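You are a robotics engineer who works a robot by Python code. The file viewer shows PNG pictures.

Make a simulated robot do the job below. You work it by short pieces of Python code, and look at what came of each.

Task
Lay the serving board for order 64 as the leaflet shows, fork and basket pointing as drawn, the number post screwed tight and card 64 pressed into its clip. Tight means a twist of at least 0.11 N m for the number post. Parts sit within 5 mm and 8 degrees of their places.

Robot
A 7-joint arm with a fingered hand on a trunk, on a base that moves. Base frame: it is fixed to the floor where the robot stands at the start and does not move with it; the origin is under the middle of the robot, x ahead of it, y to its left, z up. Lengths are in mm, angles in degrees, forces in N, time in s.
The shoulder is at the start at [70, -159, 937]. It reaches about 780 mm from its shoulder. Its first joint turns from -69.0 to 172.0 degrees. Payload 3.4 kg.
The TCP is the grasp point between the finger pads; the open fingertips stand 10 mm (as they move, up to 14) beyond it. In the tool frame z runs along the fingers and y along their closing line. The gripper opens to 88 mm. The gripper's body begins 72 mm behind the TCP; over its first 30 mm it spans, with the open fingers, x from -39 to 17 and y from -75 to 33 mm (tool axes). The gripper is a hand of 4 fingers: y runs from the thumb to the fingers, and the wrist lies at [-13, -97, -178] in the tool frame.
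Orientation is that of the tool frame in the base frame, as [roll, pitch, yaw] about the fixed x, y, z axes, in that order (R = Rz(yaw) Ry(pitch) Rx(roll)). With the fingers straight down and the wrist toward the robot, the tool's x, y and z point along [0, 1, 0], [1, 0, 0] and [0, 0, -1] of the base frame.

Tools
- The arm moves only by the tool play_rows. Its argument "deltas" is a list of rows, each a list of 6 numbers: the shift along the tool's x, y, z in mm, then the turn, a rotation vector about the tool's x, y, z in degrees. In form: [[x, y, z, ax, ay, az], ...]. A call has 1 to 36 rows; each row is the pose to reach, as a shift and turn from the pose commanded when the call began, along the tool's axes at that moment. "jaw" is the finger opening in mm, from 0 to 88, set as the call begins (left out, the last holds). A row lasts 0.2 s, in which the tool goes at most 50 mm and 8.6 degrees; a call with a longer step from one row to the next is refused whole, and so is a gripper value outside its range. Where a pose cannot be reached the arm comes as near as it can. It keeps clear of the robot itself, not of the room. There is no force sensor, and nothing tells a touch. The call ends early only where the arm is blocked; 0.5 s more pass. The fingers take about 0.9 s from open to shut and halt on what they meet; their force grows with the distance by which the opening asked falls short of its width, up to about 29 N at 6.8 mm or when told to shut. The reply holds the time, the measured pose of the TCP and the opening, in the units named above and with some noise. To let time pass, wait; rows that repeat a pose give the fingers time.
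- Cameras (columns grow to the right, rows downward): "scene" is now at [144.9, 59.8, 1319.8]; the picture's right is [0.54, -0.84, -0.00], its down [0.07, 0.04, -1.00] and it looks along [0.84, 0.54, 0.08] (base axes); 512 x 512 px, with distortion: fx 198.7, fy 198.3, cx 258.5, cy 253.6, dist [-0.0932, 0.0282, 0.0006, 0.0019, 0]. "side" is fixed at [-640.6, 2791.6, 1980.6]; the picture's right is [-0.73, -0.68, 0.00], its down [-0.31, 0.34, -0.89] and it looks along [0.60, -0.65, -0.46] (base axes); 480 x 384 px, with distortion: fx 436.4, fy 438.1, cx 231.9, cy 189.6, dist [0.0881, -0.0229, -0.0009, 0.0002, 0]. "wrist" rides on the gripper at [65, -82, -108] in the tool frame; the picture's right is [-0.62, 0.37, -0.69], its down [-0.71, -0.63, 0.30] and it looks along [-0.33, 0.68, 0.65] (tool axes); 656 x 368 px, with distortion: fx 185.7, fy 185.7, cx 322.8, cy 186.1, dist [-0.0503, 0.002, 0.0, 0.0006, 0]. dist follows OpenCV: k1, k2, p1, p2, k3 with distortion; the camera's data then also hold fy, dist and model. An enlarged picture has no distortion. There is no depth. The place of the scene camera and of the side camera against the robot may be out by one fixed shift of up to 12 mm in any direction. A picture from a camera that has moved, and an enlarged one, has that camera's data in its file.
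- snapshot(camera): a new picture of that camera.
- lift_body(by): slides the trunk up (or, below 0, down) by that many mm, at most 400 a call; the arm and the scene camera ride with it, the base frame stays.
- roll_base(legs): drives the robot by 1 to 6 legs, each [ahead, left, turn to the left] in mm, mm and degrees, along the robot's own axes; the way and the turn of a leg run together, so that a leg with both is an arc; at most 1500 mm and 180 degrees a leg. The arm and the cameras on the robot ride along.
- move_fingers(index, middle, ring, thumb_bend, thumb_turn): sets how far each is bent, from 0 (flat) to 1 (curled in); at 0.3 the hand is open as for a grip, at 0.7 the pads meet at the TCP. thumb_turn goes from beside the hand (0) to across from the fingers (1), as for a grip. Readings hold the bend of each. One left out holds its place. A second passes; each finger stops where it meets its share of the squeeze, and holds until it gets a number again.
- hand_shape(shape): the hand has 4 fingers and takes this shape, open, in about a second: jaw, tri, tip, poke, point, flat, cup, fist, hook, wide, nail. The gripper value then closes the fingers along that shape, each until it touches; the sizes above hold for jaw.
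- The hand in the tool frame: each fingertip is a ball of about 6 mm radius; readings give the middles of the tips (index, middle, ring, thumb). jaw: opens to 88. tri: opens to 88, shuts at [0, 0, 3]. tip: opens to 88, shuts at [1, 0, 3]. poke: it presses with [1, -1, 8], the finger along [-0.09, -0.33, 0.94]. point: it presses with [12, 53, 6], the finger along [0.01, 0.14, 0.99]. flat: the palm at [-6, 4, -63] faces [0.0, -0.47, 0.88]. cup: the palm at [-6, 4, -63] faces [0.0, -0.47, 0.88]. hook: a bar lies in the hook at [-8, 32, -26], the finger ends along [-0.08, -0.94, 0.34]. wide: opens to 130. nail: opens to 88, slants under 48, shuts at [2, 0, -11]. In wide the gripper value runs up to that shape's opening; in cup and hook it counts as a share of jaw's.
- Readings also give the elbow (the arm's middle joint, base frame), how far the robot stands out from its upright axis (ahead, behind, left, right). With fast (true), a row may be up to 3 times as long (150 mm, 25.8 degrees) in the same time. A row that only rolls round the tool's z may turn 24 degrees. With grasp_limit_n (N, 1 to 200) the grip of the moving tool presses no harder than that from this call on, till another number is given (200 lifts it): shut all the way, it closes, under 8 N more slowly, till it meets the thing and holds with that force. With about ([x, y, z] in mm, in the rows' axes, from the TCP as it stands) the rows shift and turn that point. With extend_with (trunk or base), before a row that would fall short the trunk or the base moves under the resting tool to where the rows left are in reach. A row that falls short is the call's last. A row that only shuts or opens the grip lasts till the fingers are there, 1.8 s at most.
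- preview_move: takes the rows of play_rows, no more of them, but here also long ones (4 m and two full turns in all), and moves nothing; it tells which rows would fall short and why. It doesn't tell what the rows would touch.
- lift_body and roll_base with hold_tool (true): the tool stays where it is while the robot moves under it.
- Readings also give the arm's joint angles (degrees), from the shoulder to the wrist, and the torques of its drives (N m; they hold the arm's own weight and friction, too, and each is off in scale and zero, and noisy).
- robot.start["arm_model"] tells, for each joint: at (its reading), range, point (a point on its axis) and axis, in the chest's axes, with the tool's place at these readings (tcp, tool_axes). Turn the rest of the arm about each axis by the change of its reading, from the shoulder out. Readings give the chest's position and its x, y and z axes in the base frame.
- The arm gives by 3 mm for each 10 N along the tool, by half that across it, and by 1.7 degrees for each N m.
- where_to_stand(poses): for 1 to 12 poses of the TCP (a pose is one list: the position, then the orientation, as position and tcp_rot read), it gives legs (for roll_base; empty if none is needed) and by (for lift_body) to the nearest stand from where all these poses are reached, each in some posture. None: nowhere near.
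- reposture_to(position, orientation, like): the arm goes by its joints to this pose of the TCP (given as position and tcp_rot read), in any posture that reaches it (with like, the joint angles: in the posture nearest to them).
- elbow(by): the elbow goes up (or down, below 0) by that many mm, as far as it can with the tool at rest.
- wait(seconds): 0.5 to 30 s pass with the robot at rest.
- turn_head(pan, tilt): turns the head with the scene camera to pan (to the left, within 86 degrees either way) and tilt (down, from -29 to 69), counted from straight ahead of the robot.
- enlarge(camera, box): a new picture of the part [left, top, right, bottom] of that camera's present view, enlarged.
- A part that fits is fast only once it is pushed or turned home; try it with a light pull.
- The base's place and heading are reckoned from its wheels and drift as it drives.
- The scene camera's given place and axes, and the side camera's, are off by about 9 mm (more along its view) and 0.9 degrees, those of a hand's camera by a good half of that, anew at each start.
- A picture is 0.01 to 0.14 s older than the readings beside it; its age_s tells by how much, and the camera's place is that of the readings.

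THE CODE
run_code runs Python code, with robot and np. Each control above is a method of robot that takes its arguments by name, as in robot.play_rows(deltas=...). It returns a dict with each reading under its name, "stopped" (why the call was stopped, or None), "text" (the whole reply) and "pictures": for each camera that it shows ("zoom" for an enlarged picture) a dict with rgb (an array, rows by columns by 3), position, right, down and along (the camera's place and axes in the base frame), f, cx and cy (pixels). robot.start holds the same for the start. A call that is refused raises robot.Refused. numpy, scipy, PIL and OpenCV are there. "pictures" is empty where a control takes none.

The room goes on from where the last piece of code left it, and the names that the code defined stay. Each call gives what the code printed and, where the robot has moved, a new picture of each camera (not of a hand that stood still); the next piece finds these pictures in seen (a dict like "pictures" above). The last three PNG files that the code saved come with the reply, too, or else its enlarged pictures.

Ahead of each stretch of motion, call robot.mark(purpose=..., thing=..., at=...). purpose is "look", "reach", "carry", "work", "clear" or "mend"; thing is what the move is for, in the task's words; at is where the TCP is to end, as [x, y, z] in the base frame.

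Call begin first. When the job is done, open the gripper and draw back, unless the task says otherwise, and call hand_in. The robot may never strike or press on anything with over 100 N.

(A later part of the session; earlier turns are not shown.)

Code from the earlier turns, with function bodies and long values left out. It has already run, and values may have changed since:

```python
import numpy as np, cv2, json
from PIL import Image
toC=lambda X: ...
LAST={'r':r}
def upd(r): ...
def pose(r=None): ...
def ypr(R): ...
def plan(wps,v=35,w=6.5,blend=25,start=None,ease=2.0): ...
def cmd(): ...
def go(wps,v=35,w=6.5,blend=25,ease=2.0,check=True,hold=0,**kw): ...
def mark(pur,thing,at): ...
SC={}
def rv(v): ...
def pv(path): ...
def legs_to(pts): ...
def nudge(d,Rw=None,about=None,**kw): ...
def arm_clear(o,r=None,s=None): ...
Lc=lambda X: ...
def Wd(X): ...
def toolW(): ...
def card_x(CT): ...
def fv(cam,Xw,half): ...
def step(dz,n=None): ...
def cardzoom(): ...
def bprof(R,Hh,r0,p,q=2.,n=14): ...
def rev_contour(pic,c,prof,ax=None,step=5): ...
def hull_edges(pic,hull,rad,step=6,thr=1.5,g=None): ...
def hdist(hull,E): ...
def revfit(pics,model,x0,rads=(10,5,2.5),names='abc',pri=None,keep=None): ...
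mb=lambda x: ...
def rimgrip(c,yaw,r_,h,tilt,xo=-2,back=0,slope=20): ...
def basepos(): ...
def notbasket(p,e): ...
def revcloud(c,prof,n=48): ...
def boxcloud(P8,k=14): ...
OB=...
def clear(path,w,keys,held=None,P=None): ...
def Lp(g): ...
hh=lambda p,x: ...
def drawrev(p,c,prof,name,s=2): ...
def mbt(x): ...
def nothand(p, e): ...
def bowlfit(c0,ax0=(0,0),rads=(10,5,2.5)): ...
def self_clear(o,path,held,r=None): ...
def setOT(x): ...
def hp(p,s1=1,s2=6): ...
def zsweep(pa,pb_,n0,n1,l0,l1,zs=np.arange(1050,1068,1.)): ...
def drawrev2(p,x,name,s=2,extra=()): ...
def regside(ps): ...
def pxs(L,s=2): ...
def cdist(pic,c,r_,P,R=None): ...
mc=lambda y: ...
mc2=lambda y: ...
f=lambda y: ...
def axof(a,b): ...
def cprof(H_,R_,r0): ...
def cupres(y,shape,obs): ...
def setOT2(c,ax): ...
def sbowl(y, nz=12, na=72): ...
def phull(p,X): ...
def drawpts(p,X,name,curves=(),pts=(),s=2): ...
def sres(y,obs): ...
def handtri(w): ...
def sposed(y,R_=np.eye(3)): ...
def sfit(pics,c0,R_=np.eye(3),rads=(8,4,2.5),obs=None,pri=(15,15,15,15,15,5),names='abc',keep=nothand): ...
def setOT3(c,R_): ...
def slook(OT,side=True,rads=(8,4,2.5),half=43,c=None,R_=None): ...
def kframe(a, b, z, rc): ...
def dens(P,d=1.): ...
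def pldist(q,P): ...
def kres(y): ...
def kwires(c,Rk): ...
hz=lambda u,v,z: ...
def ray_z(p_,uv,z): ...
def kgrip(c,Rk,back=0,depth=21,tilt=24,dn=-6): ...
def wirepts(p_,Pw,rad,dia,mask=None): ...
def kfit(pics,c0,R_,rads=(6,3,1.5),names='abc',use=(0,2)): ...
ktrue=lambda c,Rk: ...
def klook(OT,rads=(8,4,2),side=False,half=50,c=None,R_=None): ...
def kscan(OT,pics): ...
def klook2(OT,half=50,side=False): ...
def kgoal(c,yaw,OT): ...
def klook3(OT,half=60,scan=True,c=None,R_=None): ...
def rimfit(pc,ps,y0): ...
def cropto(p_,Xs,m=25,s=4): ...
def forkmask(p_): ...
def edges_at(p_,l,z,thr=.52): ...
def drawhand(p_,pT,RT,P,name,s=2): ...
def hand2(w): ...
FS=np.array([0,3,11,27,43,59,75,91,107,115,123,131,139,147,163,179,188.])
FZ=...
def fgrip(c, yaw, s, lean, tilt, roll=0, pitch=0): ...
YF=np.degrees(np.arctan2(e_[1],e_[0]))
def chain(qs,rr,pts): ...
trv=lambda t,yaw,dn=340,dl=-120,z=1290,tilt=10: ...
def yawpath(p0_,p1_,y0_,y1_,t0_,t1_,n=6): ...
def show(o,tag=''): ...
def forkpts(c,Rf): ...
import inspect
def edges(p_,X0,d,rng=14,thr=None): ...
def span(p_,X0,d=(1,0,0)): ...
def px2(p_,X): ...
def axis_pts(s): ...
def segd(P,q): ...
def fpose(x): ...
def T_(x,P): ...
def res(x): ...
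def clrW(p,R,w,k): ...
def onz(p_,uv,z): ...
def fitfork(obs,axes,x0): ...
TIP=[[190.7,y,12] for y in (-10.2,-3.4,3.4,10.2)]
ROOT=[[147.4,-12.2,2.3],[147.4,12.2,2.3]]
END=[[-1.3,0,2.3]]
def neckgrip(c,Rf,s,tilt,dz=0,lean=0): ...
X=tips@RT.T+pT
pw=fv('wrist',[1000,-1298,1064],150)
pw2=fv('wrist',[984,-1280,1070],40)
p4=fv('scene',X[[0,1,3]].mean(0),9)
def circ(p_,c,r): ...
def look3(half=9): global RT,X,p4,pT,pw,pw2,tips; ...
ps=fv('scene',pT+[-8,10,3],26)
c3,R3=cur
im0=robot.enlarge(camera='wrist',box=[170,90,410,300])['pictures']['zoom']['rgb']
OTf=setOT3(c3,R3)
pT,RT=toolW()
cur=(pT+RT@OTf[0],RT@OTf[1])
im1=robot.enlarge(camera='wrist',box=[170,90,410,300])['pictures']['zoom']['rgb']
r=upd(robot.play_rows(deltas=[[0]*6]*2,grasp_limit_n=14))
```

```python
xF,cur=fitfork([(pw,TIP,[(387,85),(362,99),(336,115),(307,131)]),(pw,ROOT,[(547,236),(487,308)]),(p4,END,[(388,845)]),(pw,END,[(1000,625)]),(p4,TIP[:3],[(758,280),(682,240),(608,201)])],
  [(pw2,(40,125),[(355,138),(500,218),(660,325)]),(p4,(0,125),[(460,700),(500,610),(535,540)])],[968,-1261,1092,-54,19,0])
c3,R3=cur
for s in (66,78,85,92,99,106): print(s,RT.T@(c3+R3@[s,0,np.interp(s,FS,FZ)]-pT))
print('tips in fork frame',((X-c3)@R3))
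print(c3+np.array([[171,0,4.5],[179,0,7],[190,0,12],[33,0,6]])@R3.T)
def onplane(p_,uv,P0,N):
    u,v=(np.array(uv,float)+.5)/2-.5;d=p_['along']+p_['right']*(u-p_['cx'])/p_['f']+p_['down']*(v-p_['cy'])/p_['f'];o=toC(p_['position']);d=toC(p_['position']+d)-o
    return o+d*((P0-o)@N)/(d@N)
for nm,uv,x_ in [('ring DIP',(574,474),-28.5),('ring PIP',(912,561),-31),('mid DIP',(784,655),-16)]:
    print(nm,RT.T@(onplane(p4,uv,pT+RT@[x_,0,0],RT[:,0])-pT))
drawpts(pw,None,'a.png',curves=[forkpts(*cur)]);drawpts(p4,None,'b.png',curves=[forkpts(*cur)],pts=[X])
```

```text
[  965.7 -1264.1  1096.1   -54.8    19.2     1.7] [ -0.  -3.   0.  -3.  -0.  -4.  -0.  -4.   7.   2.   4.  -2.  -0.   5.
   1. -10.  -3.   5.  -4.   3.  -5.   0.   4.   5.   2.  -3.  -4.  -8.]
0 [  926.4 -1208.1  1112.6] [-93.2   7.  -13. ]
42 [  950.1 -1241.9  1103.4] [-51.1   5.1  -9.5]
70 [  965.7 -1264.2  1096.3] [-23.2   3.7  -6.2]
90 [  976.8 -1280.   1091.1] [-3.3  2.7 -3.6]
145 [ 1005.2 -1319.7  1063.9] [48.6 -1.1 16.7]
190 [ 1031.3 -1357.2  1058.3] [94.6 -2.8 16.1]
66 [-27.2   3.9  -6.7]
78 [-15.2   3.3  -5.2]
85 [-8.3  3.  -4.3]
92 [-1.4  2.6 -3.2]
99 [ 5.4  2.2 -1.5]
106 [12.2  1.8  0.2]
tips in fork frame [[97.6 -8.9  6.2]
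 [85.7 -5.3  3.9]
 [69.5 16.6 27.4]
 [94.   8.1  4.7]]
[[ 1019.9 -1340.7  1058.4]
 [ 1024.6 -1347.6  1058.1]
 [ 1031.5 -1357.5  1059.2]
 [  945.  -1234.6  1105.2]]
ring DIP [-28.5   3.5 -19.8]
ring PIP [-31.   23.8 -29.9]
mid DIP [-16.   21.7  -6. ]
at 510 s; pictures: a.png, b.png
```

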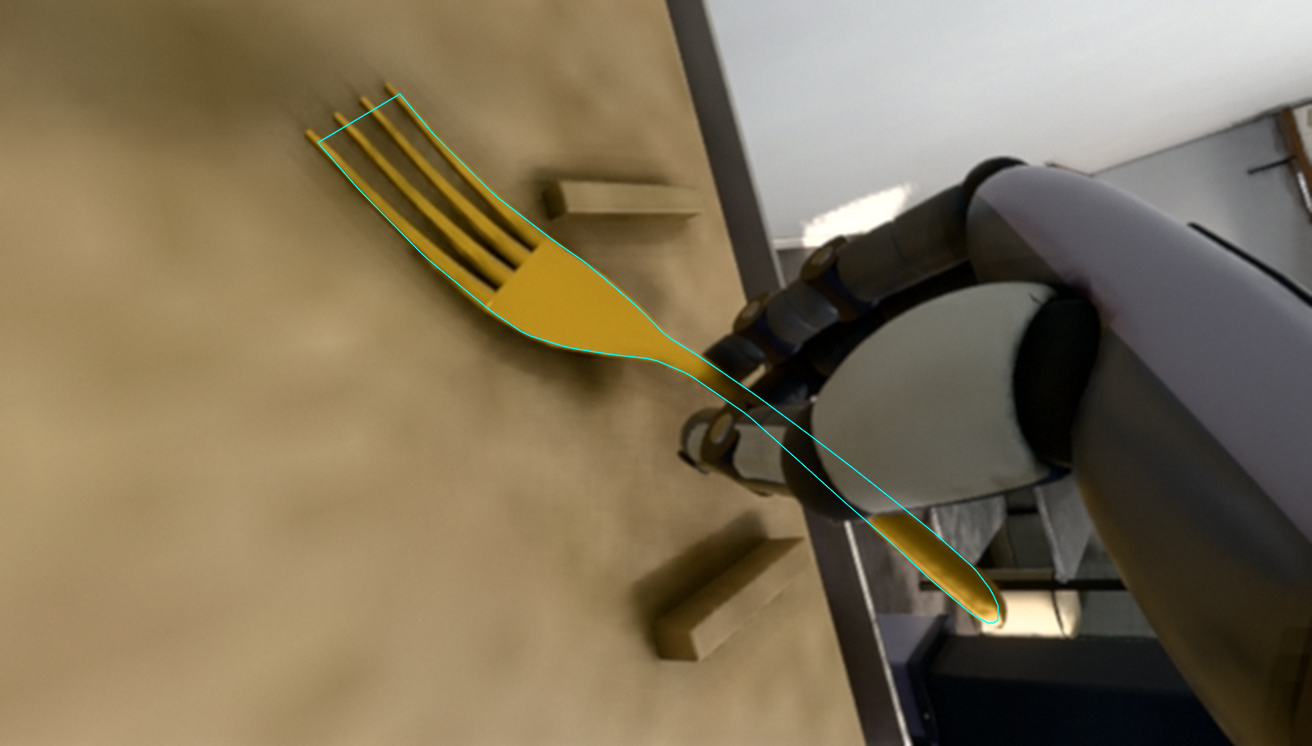

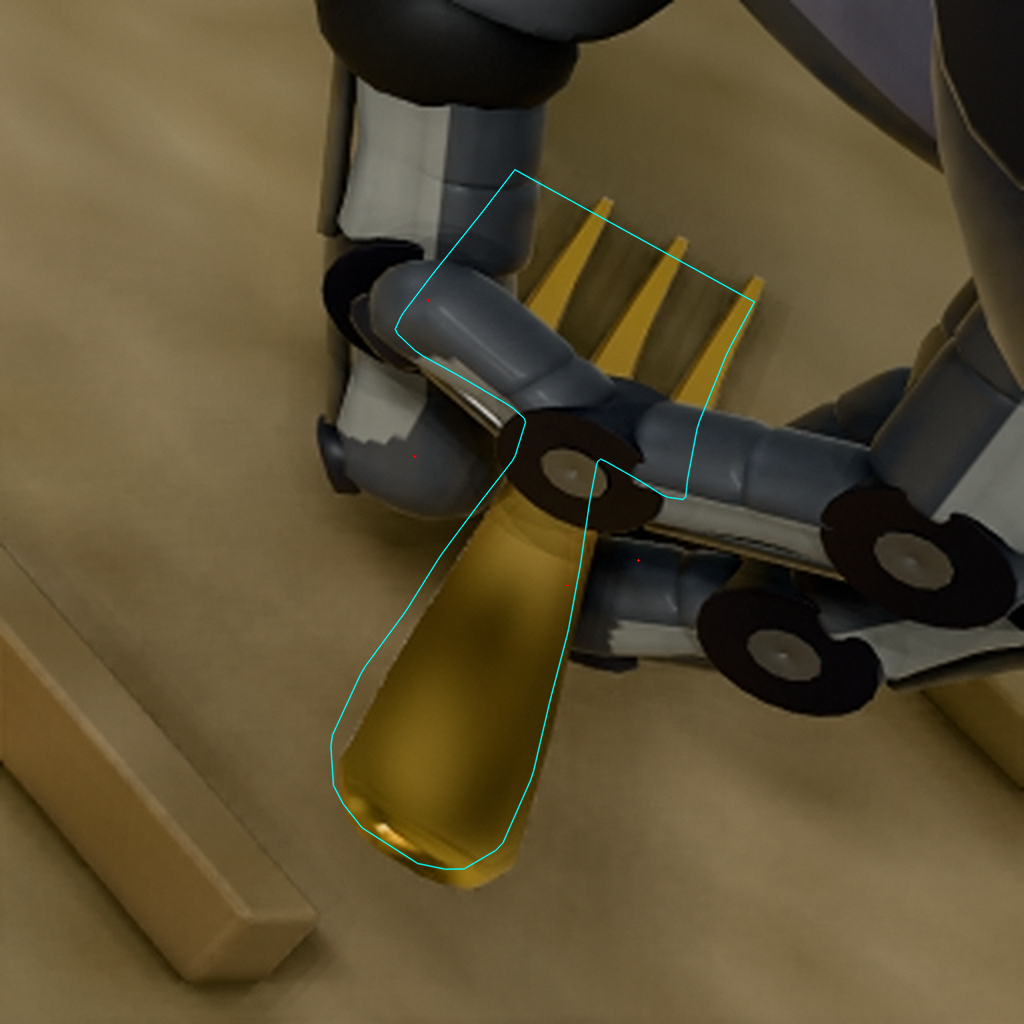

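```python
p_,R_=cmd();pM,RM=pose()
tine=Lc(c3+R3@[170,0,4.2])+(p_-pM);axl=rv([0,0,-SC[13][2]])@np.cross([0,0,1],R3[:,0]);axl/=np.linalg.norm(axl)
Rw=rv([0,0,-2.5])@rv(axl*-9.5)
OTf=setOT3(c3,R3)
pn=tine+Rw@(p_-tine);print(pn,ypr(Rw@R_));print(pv(plan([(pn,Rw@R_)],v=5,w=3,start=cmd()))[:60])
mark('mend','fork',pn)
go([(pn,Rw@R_)],v=5,w=3)
print(LAST['r']['bend'],LAST['r']['fingertips'])
r=upd(robot.move_fingers(ring=.775));print(r['time'],r['bend'],r['fingertips'])
pT,RT=toolW();cur=(pT+RT@OTf[0],RT@OTf[1])
look3(20)
```

```text
[  965.2 -1248.8  1075.4] [-149.9   -3.6    2. ]
every row is in reach
t 511.8 TCP [  964.9 -1250.7  1075.8] ypr [-150.1   -3.3    2. ] w 2.8 q [130.6, 26.1, -13.8, 62.5, -39.7, -88.2, 133.6] elbow [  800.9 -1056.9  1353.3] base [ 524.  -766.3] 29.3 trunk 6.0
[0.68, 0.68, 0.8, 0.69, 1.0] [[4.5, 8.8, 3.5], [-8.8, 7.7, 2.9], [-21.0, -10.0, -16.2], [-1.1, -8.3, 2.5]]
512.7 [0.68, 0.68, 0.77, 0.69, 1.0] [[4.5, 8.8, 3.5], [-8.8, 7.7, 2.9], [-20.8, -6.2, -11.7], [-1.1, -8.3, 2.5]]
2.8 [0.68, 0.68, 0.77, 0.69, 1.0] [[4.5, 8.8, 3.5], [-8.8, 7.7, 2.9], [-1.1, -8.3, 2.5]]
at 513 s; pictures: scene, wrist, side, a.png, b.png, c.png
```

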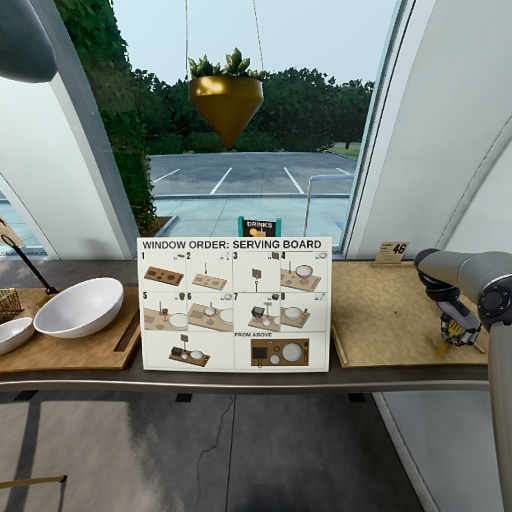

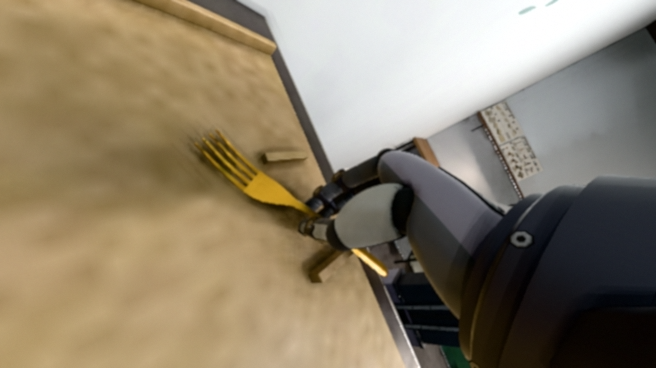

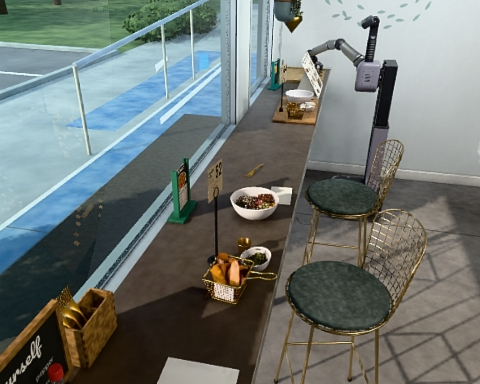

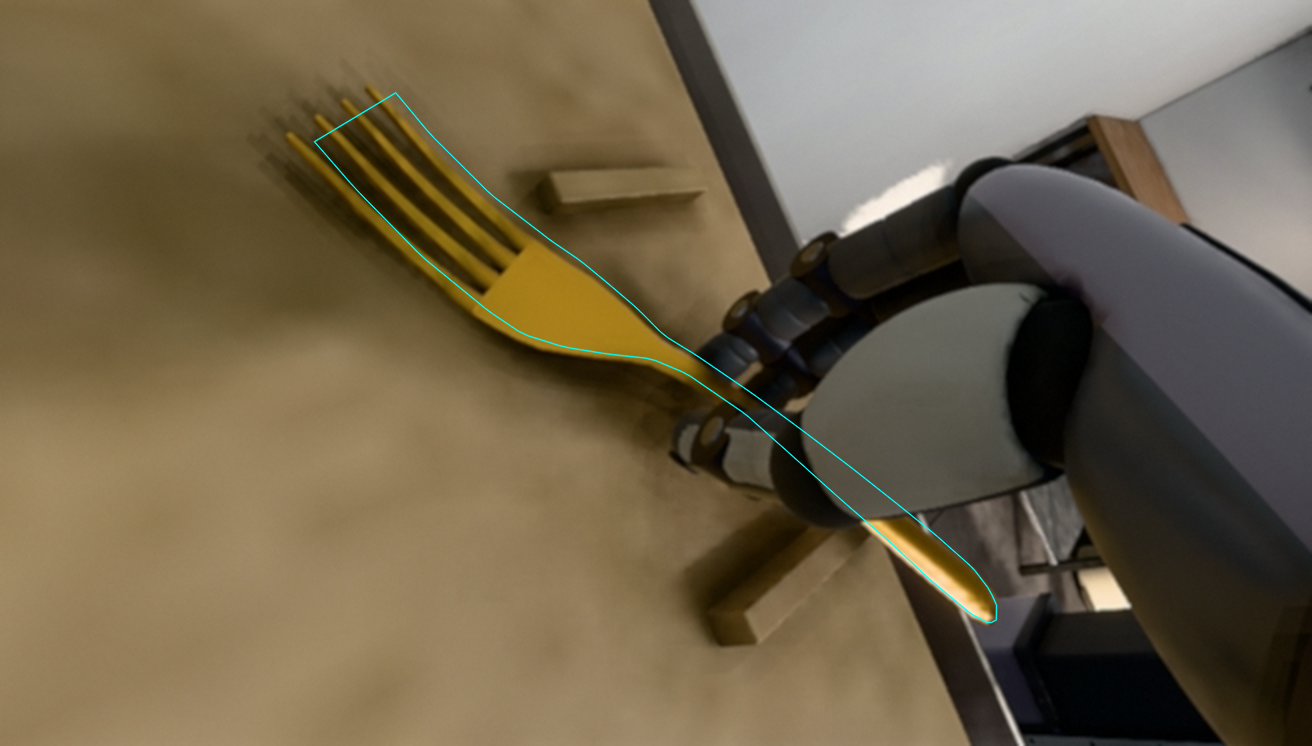

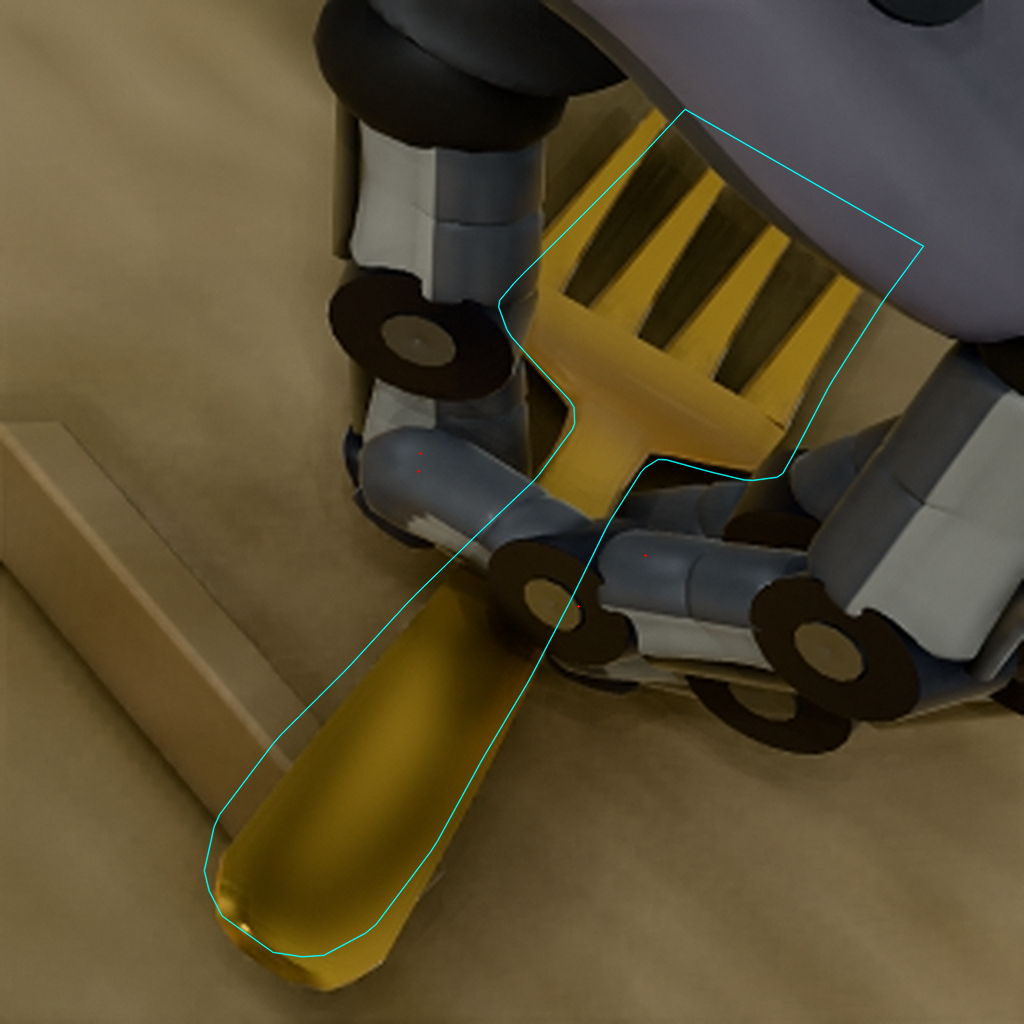

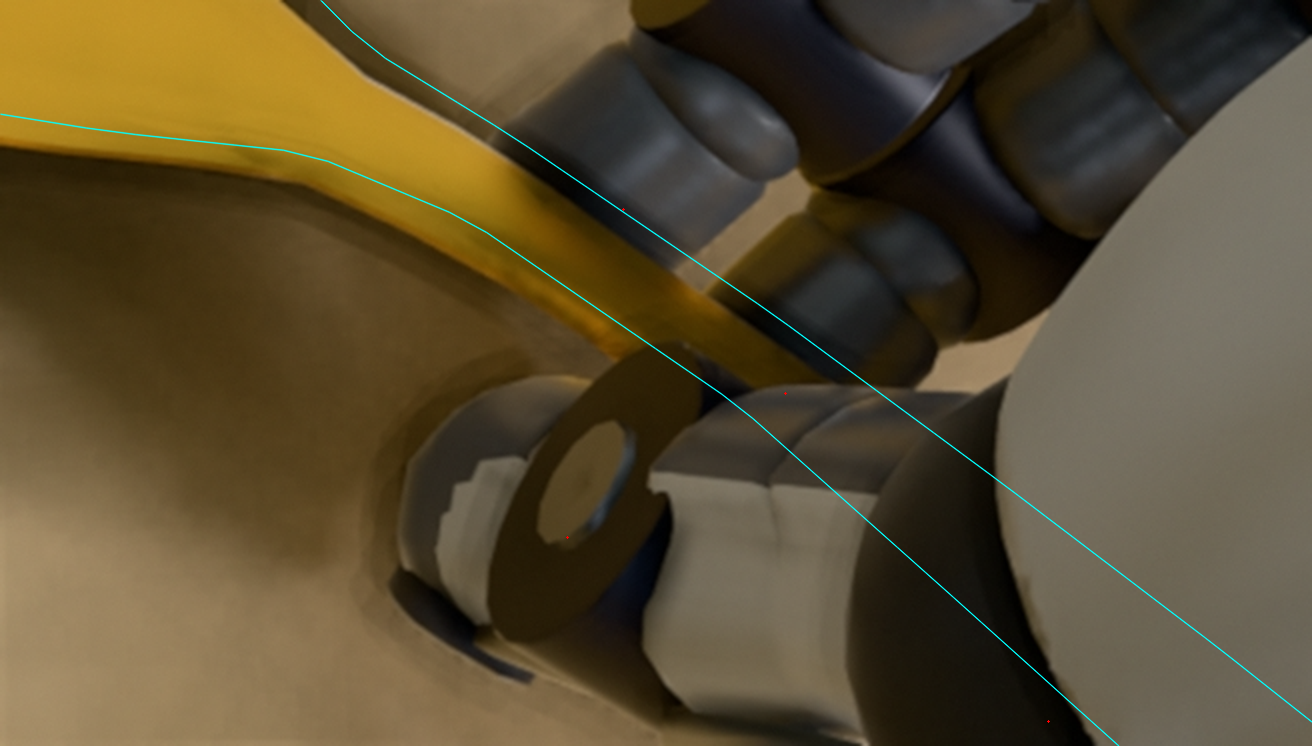

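```python
r=upd(robot.move_fingers(index=.70,thumb_bend=.705));print(r['time'],r['bend'],r['fingertips'])
im0=robot.enlarge(camera='wrist',box=[170,90,410,300])['pictures']['zoom']['rgb']
mark('carry','fork',cmd()[0]+[0,0,20])
nudge([0,0,20],v=6,ease=1.5)
pT,RT=toolW();cur=(pT+RT@OTf[0],RT@OTf[1])
look3(22)
im1=robot.enlarge(camera='wrist',box=[170,90,410,300])['pictures']['zoom']['rgb']
Image.fromarray(np.hstack([im0,im1])).save('c.png')
```

```text
513.9 [0.65, 0.67, 0.77, 0.72, 1.0] [[4.3, 8.8, 4.2], [-8.7, 9.4, 2.9], [-20.8, -6.2, -11.7], [0.7, -2.1, 1.6]]
t 515.2 TCP [  966.2 -1250.5  1095.3] ypr [-150.1   -3.3    2. ] w 0.1 q [132.5, 25.3, -14.4, 61.7, -39.5, -90.3, 132.2] elbow [  797.9 -1056.4  1362.1] base [ 524.  -766.3] 29.3 trunk 6.0
0.1 [0.65, 0.67, 0.77, 0.72, 1.0] [[4.5, 10.3, 4.1], [-8.7, 9.4, 2.9], [0.7, -2.1, 1.6]]
at 515 s; pictures: scene, wrist, side, a.png, b.png, c.png
```

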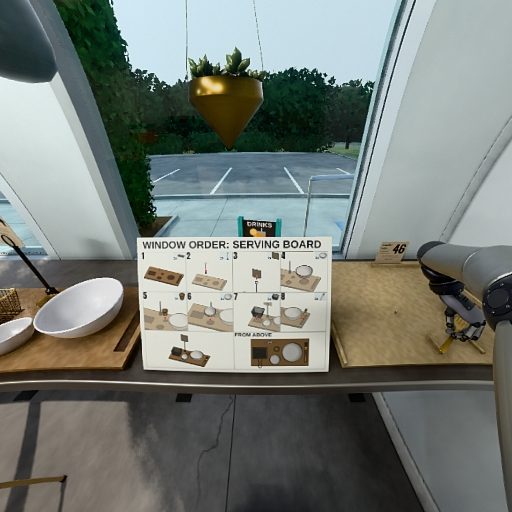

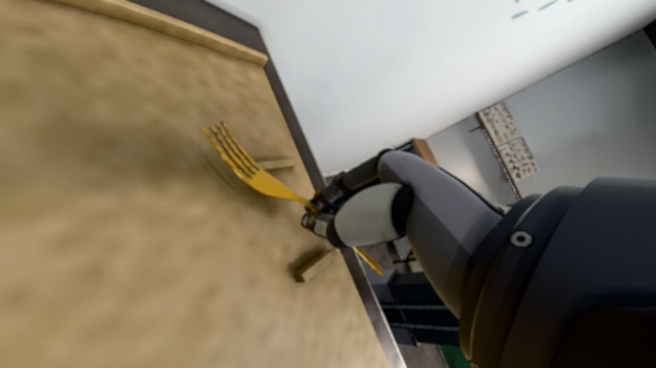

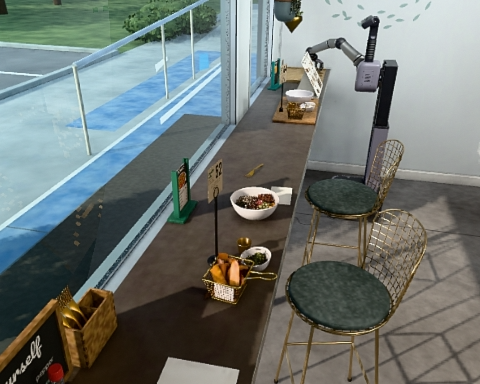

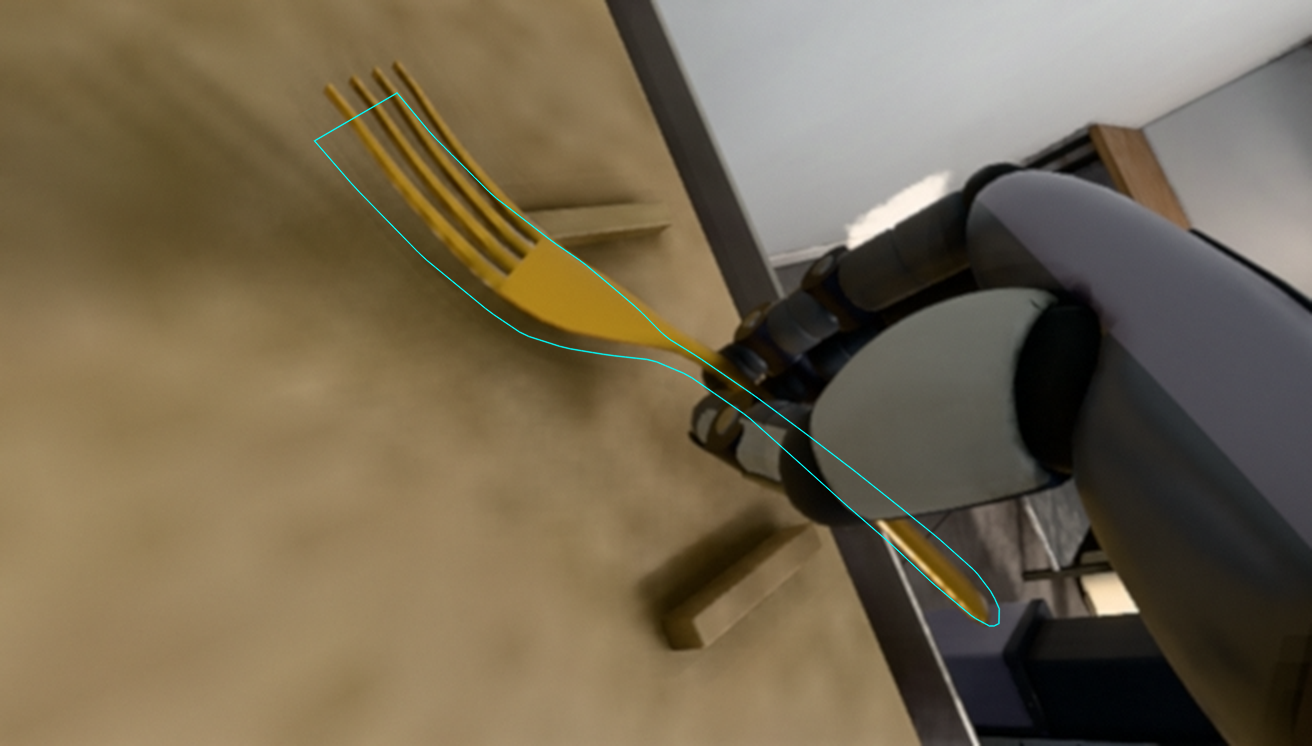

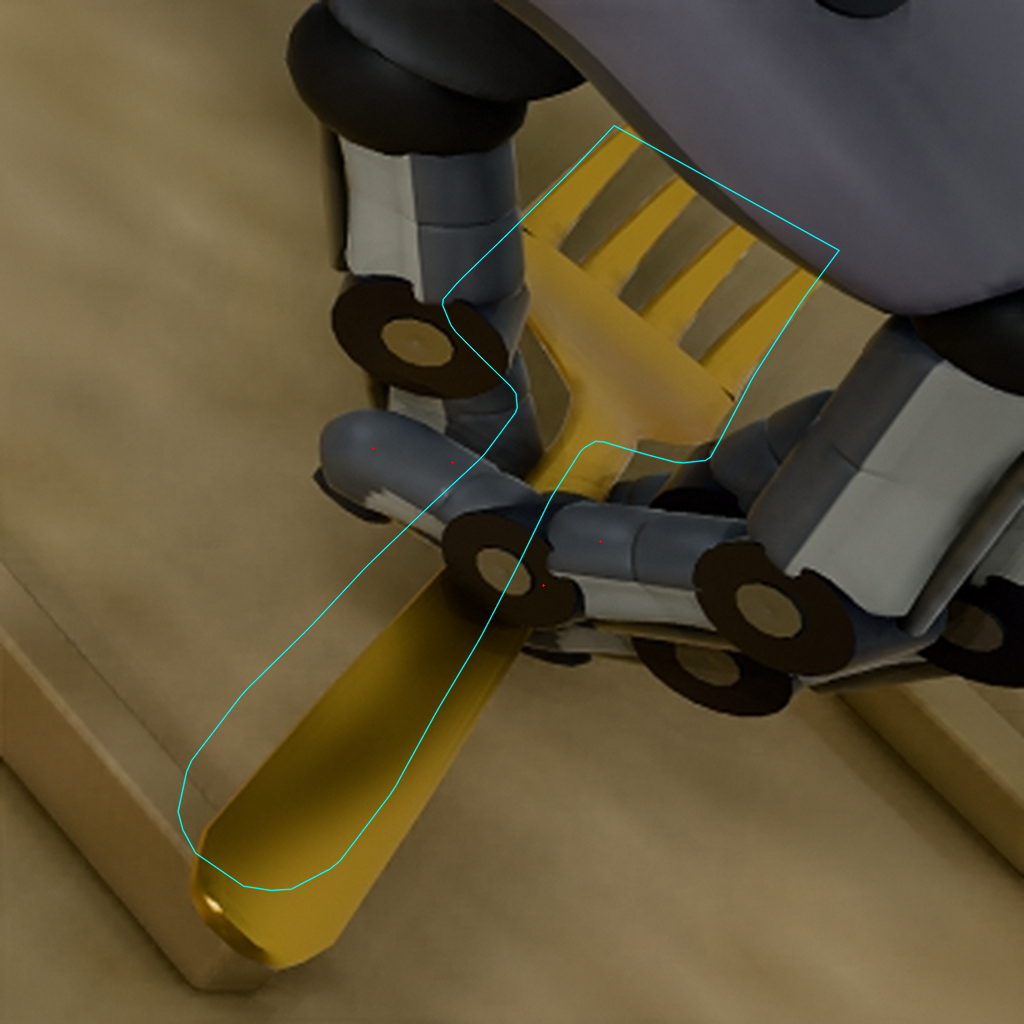

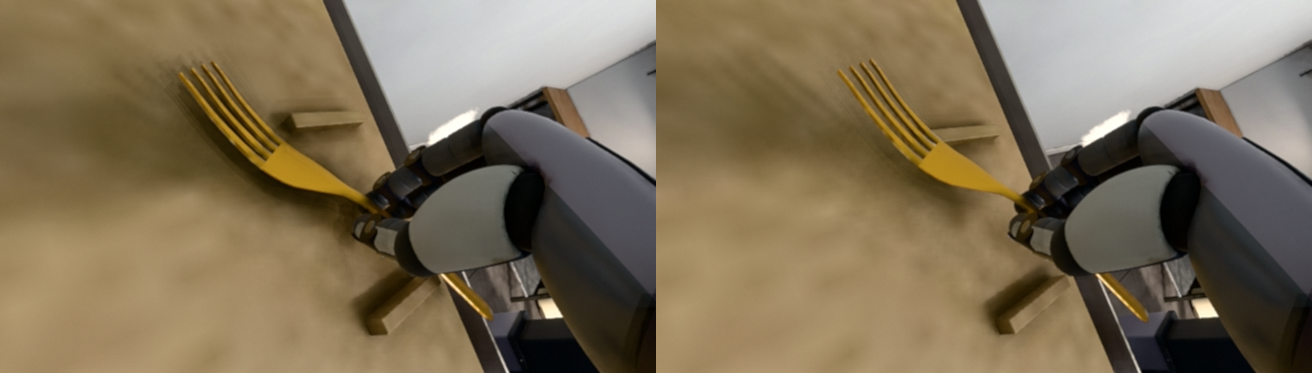

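```python
pw=fv('wrist',pT+RT@[30,0,3],130);pw3=fv('wrist',pT+RT@[-75,5,-8],36)
drawpts(pw,None,'a.png');drawpts(pw3,None,'b.png');drawpts(pw2,None,'c.png')
```

```text
at 515 s; pictures: a.png, b.png, c.png
```

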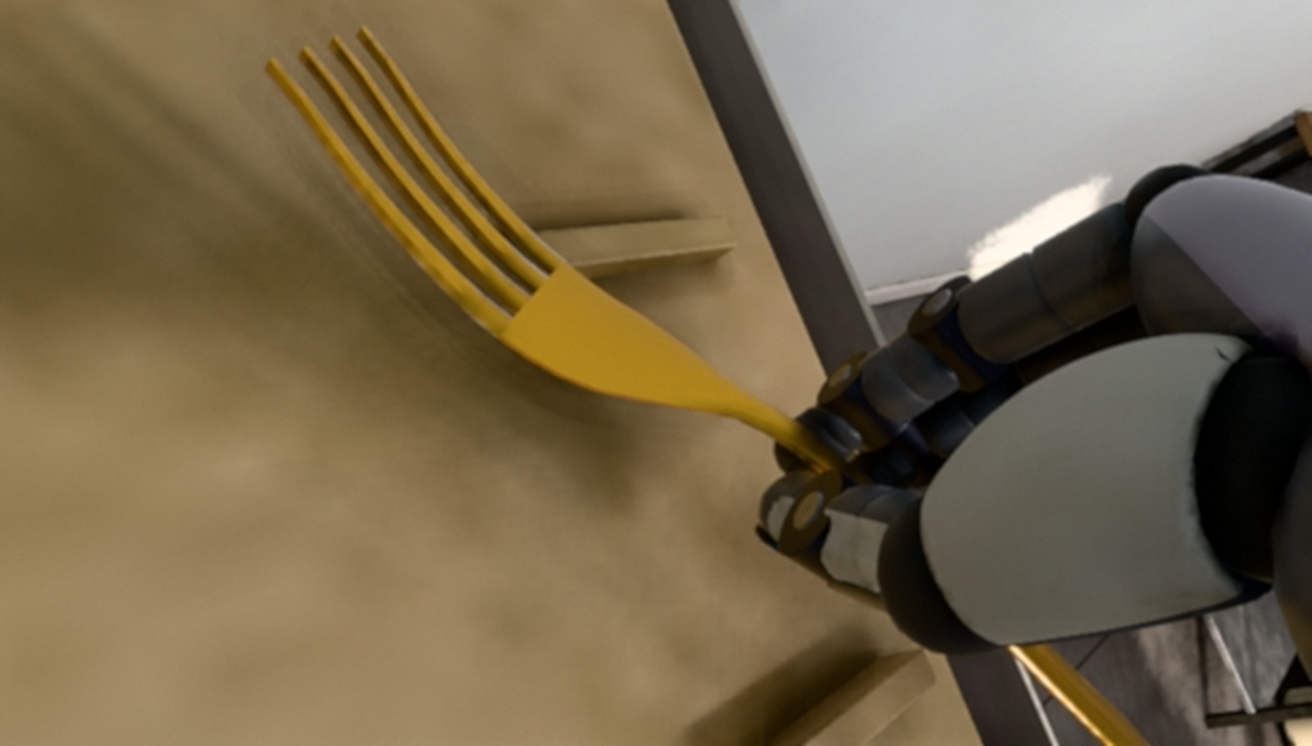

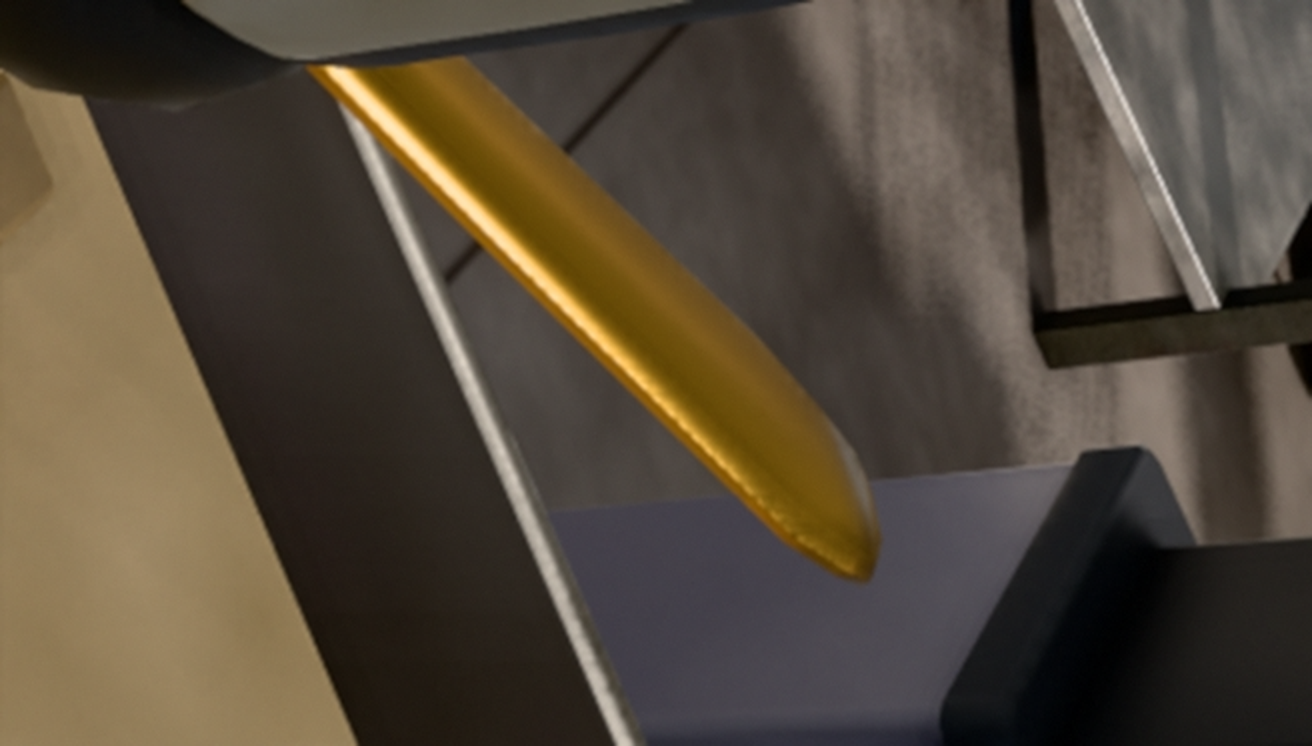

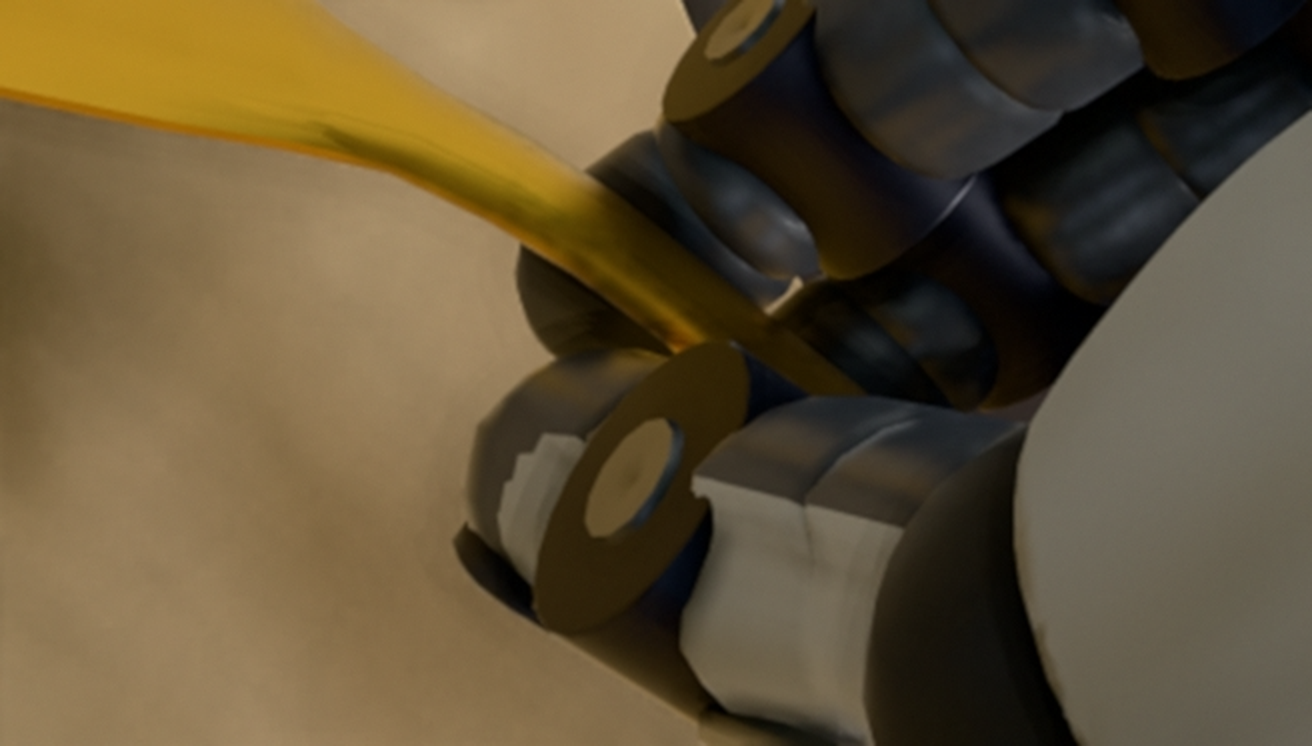

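```python
xF,cur=fitfork([(pw,TIP,[(363,30),(335,40),(305,51),(270,64)]),(pw,ROOT,[(566,264),(501,339)]),(p4,END,[(222,945)]),(pw3,END,[(868,570)]),(p4,ROOT,[(735,400),(523,228)])],
  [(pw2,(40,125),[(410,125),(550,207),(720,320)]),(p4,(0,125),[(330,790),(420,690),(480,615),(590,455)]),(pw3,(0,80),[(400,80),(600,270),(740,410)])],[968,-1261,1100,-57,8,15])
c3,R3=cur
for s in (66,78,85,92,99,106): print(s,RT.T@(c3+R3@[s,0,np.interp(s,FS,FZ)]-pT))
print('tips in fork frame',((X-c3)@R3))
OTf=setOT3(c3,R3);print(OTf)
drawpts(pw,None,'a.png',curves=[forkpts(*cur)]);drawpts(p4,None,'b.png',curves=[forkpts(*cur)],pts=[X])
# hand pose that would lay it level in the slot
for roll in (0,20,30,40):
    Rf=rv([0,0,YF])@rv([roll,0,0]);Rh=Rf@OTf[1].T;print(roll,ypr(Rh))
```

```text
[  963.9 -1258.7  1099.9   -56.9     5.2    19.3] [  6.   2.   7.   0.   8.  -2.  10.  -5.  11.   1.  17.  -7. -20. -15.
  -8. -38.  -9.  14.  -9.   3.  -3.   4.  -6.  -8. -14. -14. -10.  10.
   2.   1.]
0 [  927.4 -1198.5  1099.7] [-94.8   8.6  -7.3]
42 [  949.1 -1234.8  1100.5] [-52.5   7.7  -6.6]
70 [  963.8 -1258.7  1100.1] [-24.5   6.8  -5.3]
90 [  974.4 -1275.8  1099.6] [-4.5  6.  -4.1]
145 [ 1006.5 -1319.2  1085.5] [48.7 -1.2 11.4]
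190 [ 1028.7 -1359.2  1090.5] [94.6 -0.4  8.1]
66 [-28.5   6.9  -5.5]
78 [-16.5   6.5  -4.9]
85 [-9.5  6.2 -4.4]
92 [-2.5  5.9 -3.9]
99 [ 4.4  5.3 -2.7]
106 [11.3  4.7 -1.6]
tips in fork frame [[99.6 -7.2  6.2]
 [86.5 -5.8  5.2]
 [73.7 14.4 11. ]
 [96.4  5.2  3.3]]
(array([-95.1,   7.7,  -5.2]), array([[ 1. , -0. ,  0.1],
       [-0.1, -0.9,  0.4],
       [ 0.1, -0.4, -0.9]]))
0 [-92.6 -22.2   8.6]
20 [-92.3  -2.2   7.2]
30 [-92.3   7.7   6.6]
40 [-92.4  17.7   5.9]
at 515 s; pictures: a.png, b.png
```

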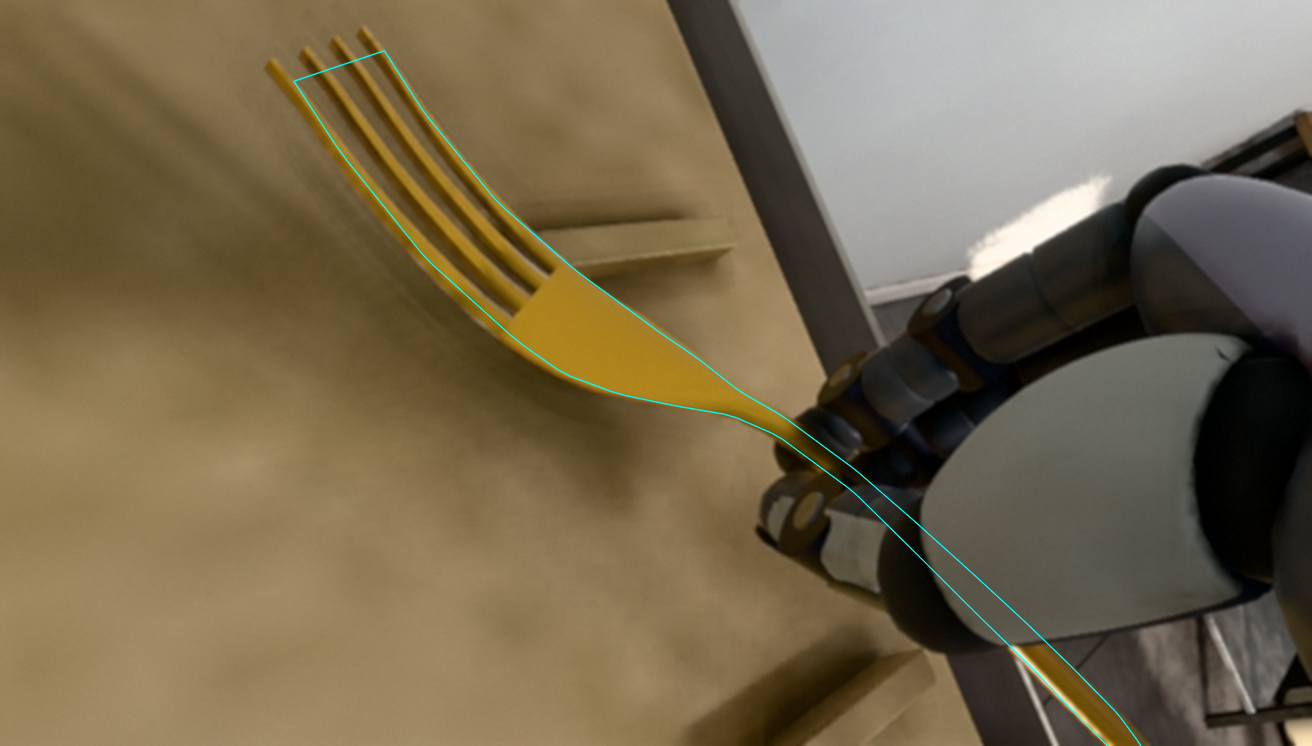

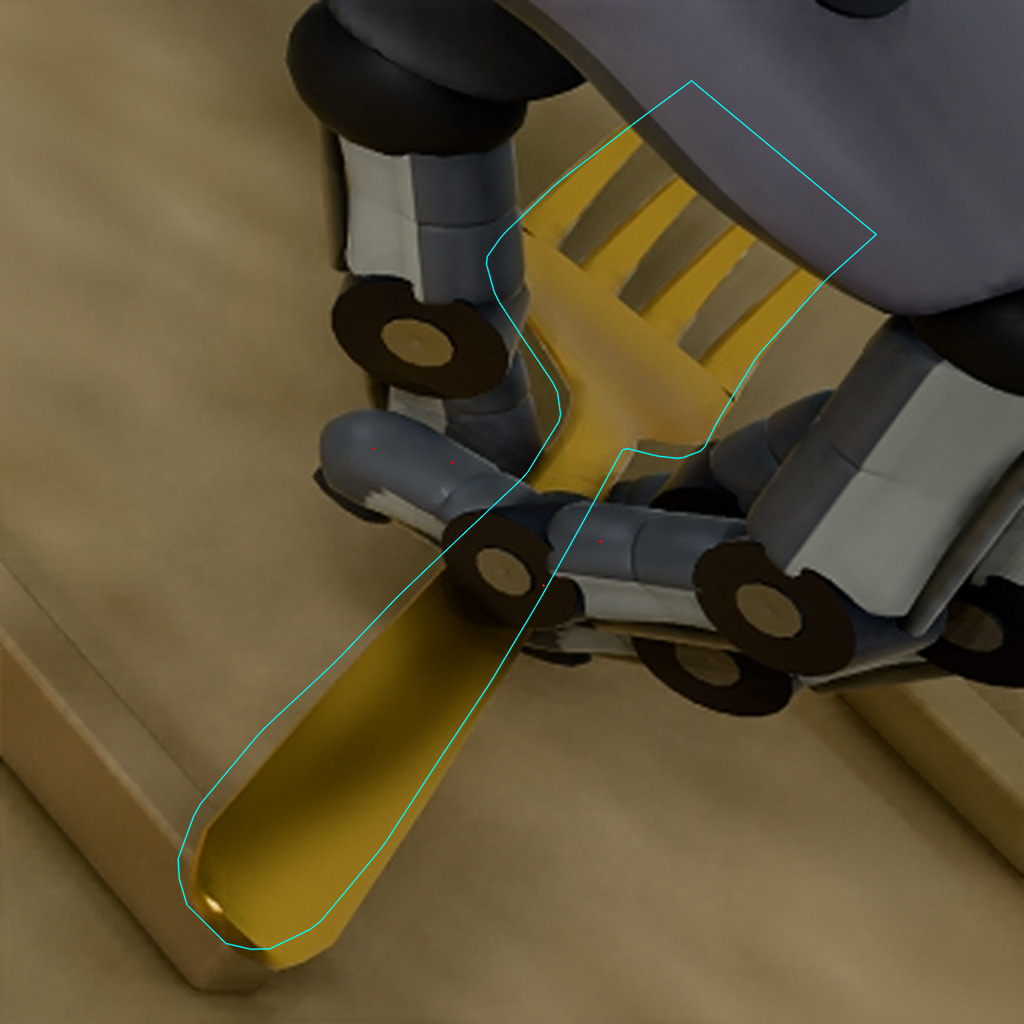

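```python
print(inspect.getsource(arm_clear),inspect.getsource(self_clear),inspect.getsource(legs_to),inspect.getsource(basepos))
print('cam',toC(p4['position']),'base',Wd(np.r_[basepos()[:2],0]))
OB.keys()
HP=np.vstack([hand2(2)[[i for i in range(len(hand2(2))) if i not in (12,13,14)]],[[-21,24,-29,8],[-21,6,-13,7],[-21,-6,-11.7,6.5]]])
# fingers as measured now
HP[0,:]=[4.5,9.8,4,6];HP[1,:]=[4.5,23,-5,7];HP[5,:]=[-8.7,9.4,3,6];HP[6,:]=[-8.7,23,-6,7];HP[2,:]=[5,30,-28,8];HP[7,:]=[-9,30,-28,8]
print(HP)
for nm,uv,x_ in [('th DIP',(417,341),-7.5),('th MP',(400,75),0),('ring DIP',(503,572),-28.5),('ring PIP',(768,610),-30),('mid DIP',(707,662),-16),('mid PIP',(975,628),-17)]:
    print(nm,RT.T@(onplane(p4,uv,pT+RT@[x_,0,0],RT[:,0])-pT))
```

```text
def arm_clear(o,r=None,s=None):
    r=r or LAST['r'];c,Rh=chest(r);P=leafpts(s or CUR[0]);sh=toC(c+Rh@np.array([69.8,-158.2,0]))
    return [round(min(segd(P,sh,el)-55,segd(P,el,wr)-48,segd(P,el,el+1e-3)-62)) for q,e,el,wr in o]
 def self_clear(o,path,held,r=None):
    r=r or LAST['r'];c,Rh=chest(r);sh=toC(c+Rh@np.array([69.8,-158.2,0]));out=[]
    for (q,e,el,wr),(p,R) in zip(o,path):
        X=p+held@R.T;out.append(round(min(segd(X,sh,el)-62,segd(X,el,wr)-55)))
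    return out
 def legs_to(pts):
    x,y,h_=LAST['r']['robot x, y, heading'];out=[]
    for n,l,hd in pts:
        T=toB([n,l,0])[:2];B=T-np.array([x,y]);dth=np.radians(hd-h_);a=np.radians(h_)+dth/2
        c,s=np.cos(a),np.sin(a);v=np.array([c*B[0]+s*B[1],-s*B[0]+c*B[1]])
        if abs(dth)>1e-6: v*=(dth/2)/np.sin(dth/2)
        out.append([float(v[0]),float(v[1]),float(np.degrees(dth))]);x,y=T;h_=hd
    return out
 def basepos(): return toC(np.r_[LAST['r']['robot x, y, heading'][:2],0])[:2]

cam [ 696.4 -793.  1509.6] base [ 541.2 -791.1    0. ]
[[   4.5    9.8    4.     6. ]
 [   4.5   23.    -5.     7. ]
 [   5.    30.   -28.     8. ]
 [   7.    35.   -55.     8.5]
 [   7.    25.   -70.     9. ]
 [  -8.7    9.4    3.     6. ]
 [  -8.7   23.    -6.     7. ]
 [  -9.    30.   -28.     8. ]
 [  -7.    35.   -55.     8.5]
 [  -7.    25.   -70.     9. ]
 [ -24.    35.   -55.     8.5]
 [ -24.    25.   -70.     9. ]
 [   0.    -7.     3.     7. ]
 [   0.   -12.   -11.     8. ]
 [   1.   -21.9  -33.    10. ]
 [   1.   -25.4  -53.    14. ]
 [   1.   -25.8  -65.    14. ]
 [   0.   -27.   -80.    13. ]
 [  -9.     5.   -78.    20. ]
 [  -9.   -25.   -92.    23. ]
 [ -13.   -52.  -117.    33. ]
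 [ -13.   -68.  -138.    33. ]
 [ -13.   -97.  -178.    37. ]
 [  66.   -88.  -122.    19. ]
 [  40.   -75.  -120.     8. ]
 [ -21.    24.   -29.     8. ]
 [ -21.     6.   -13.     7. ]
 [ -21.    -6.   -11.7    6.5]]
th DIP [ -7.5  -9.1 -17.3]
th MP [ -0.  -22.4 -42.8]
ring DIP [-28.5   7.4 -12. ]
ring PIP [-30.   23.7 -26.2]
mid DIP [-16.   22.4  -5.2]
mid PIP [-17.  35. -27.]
at 515 s; pictures: none, as the robot has not moved
```

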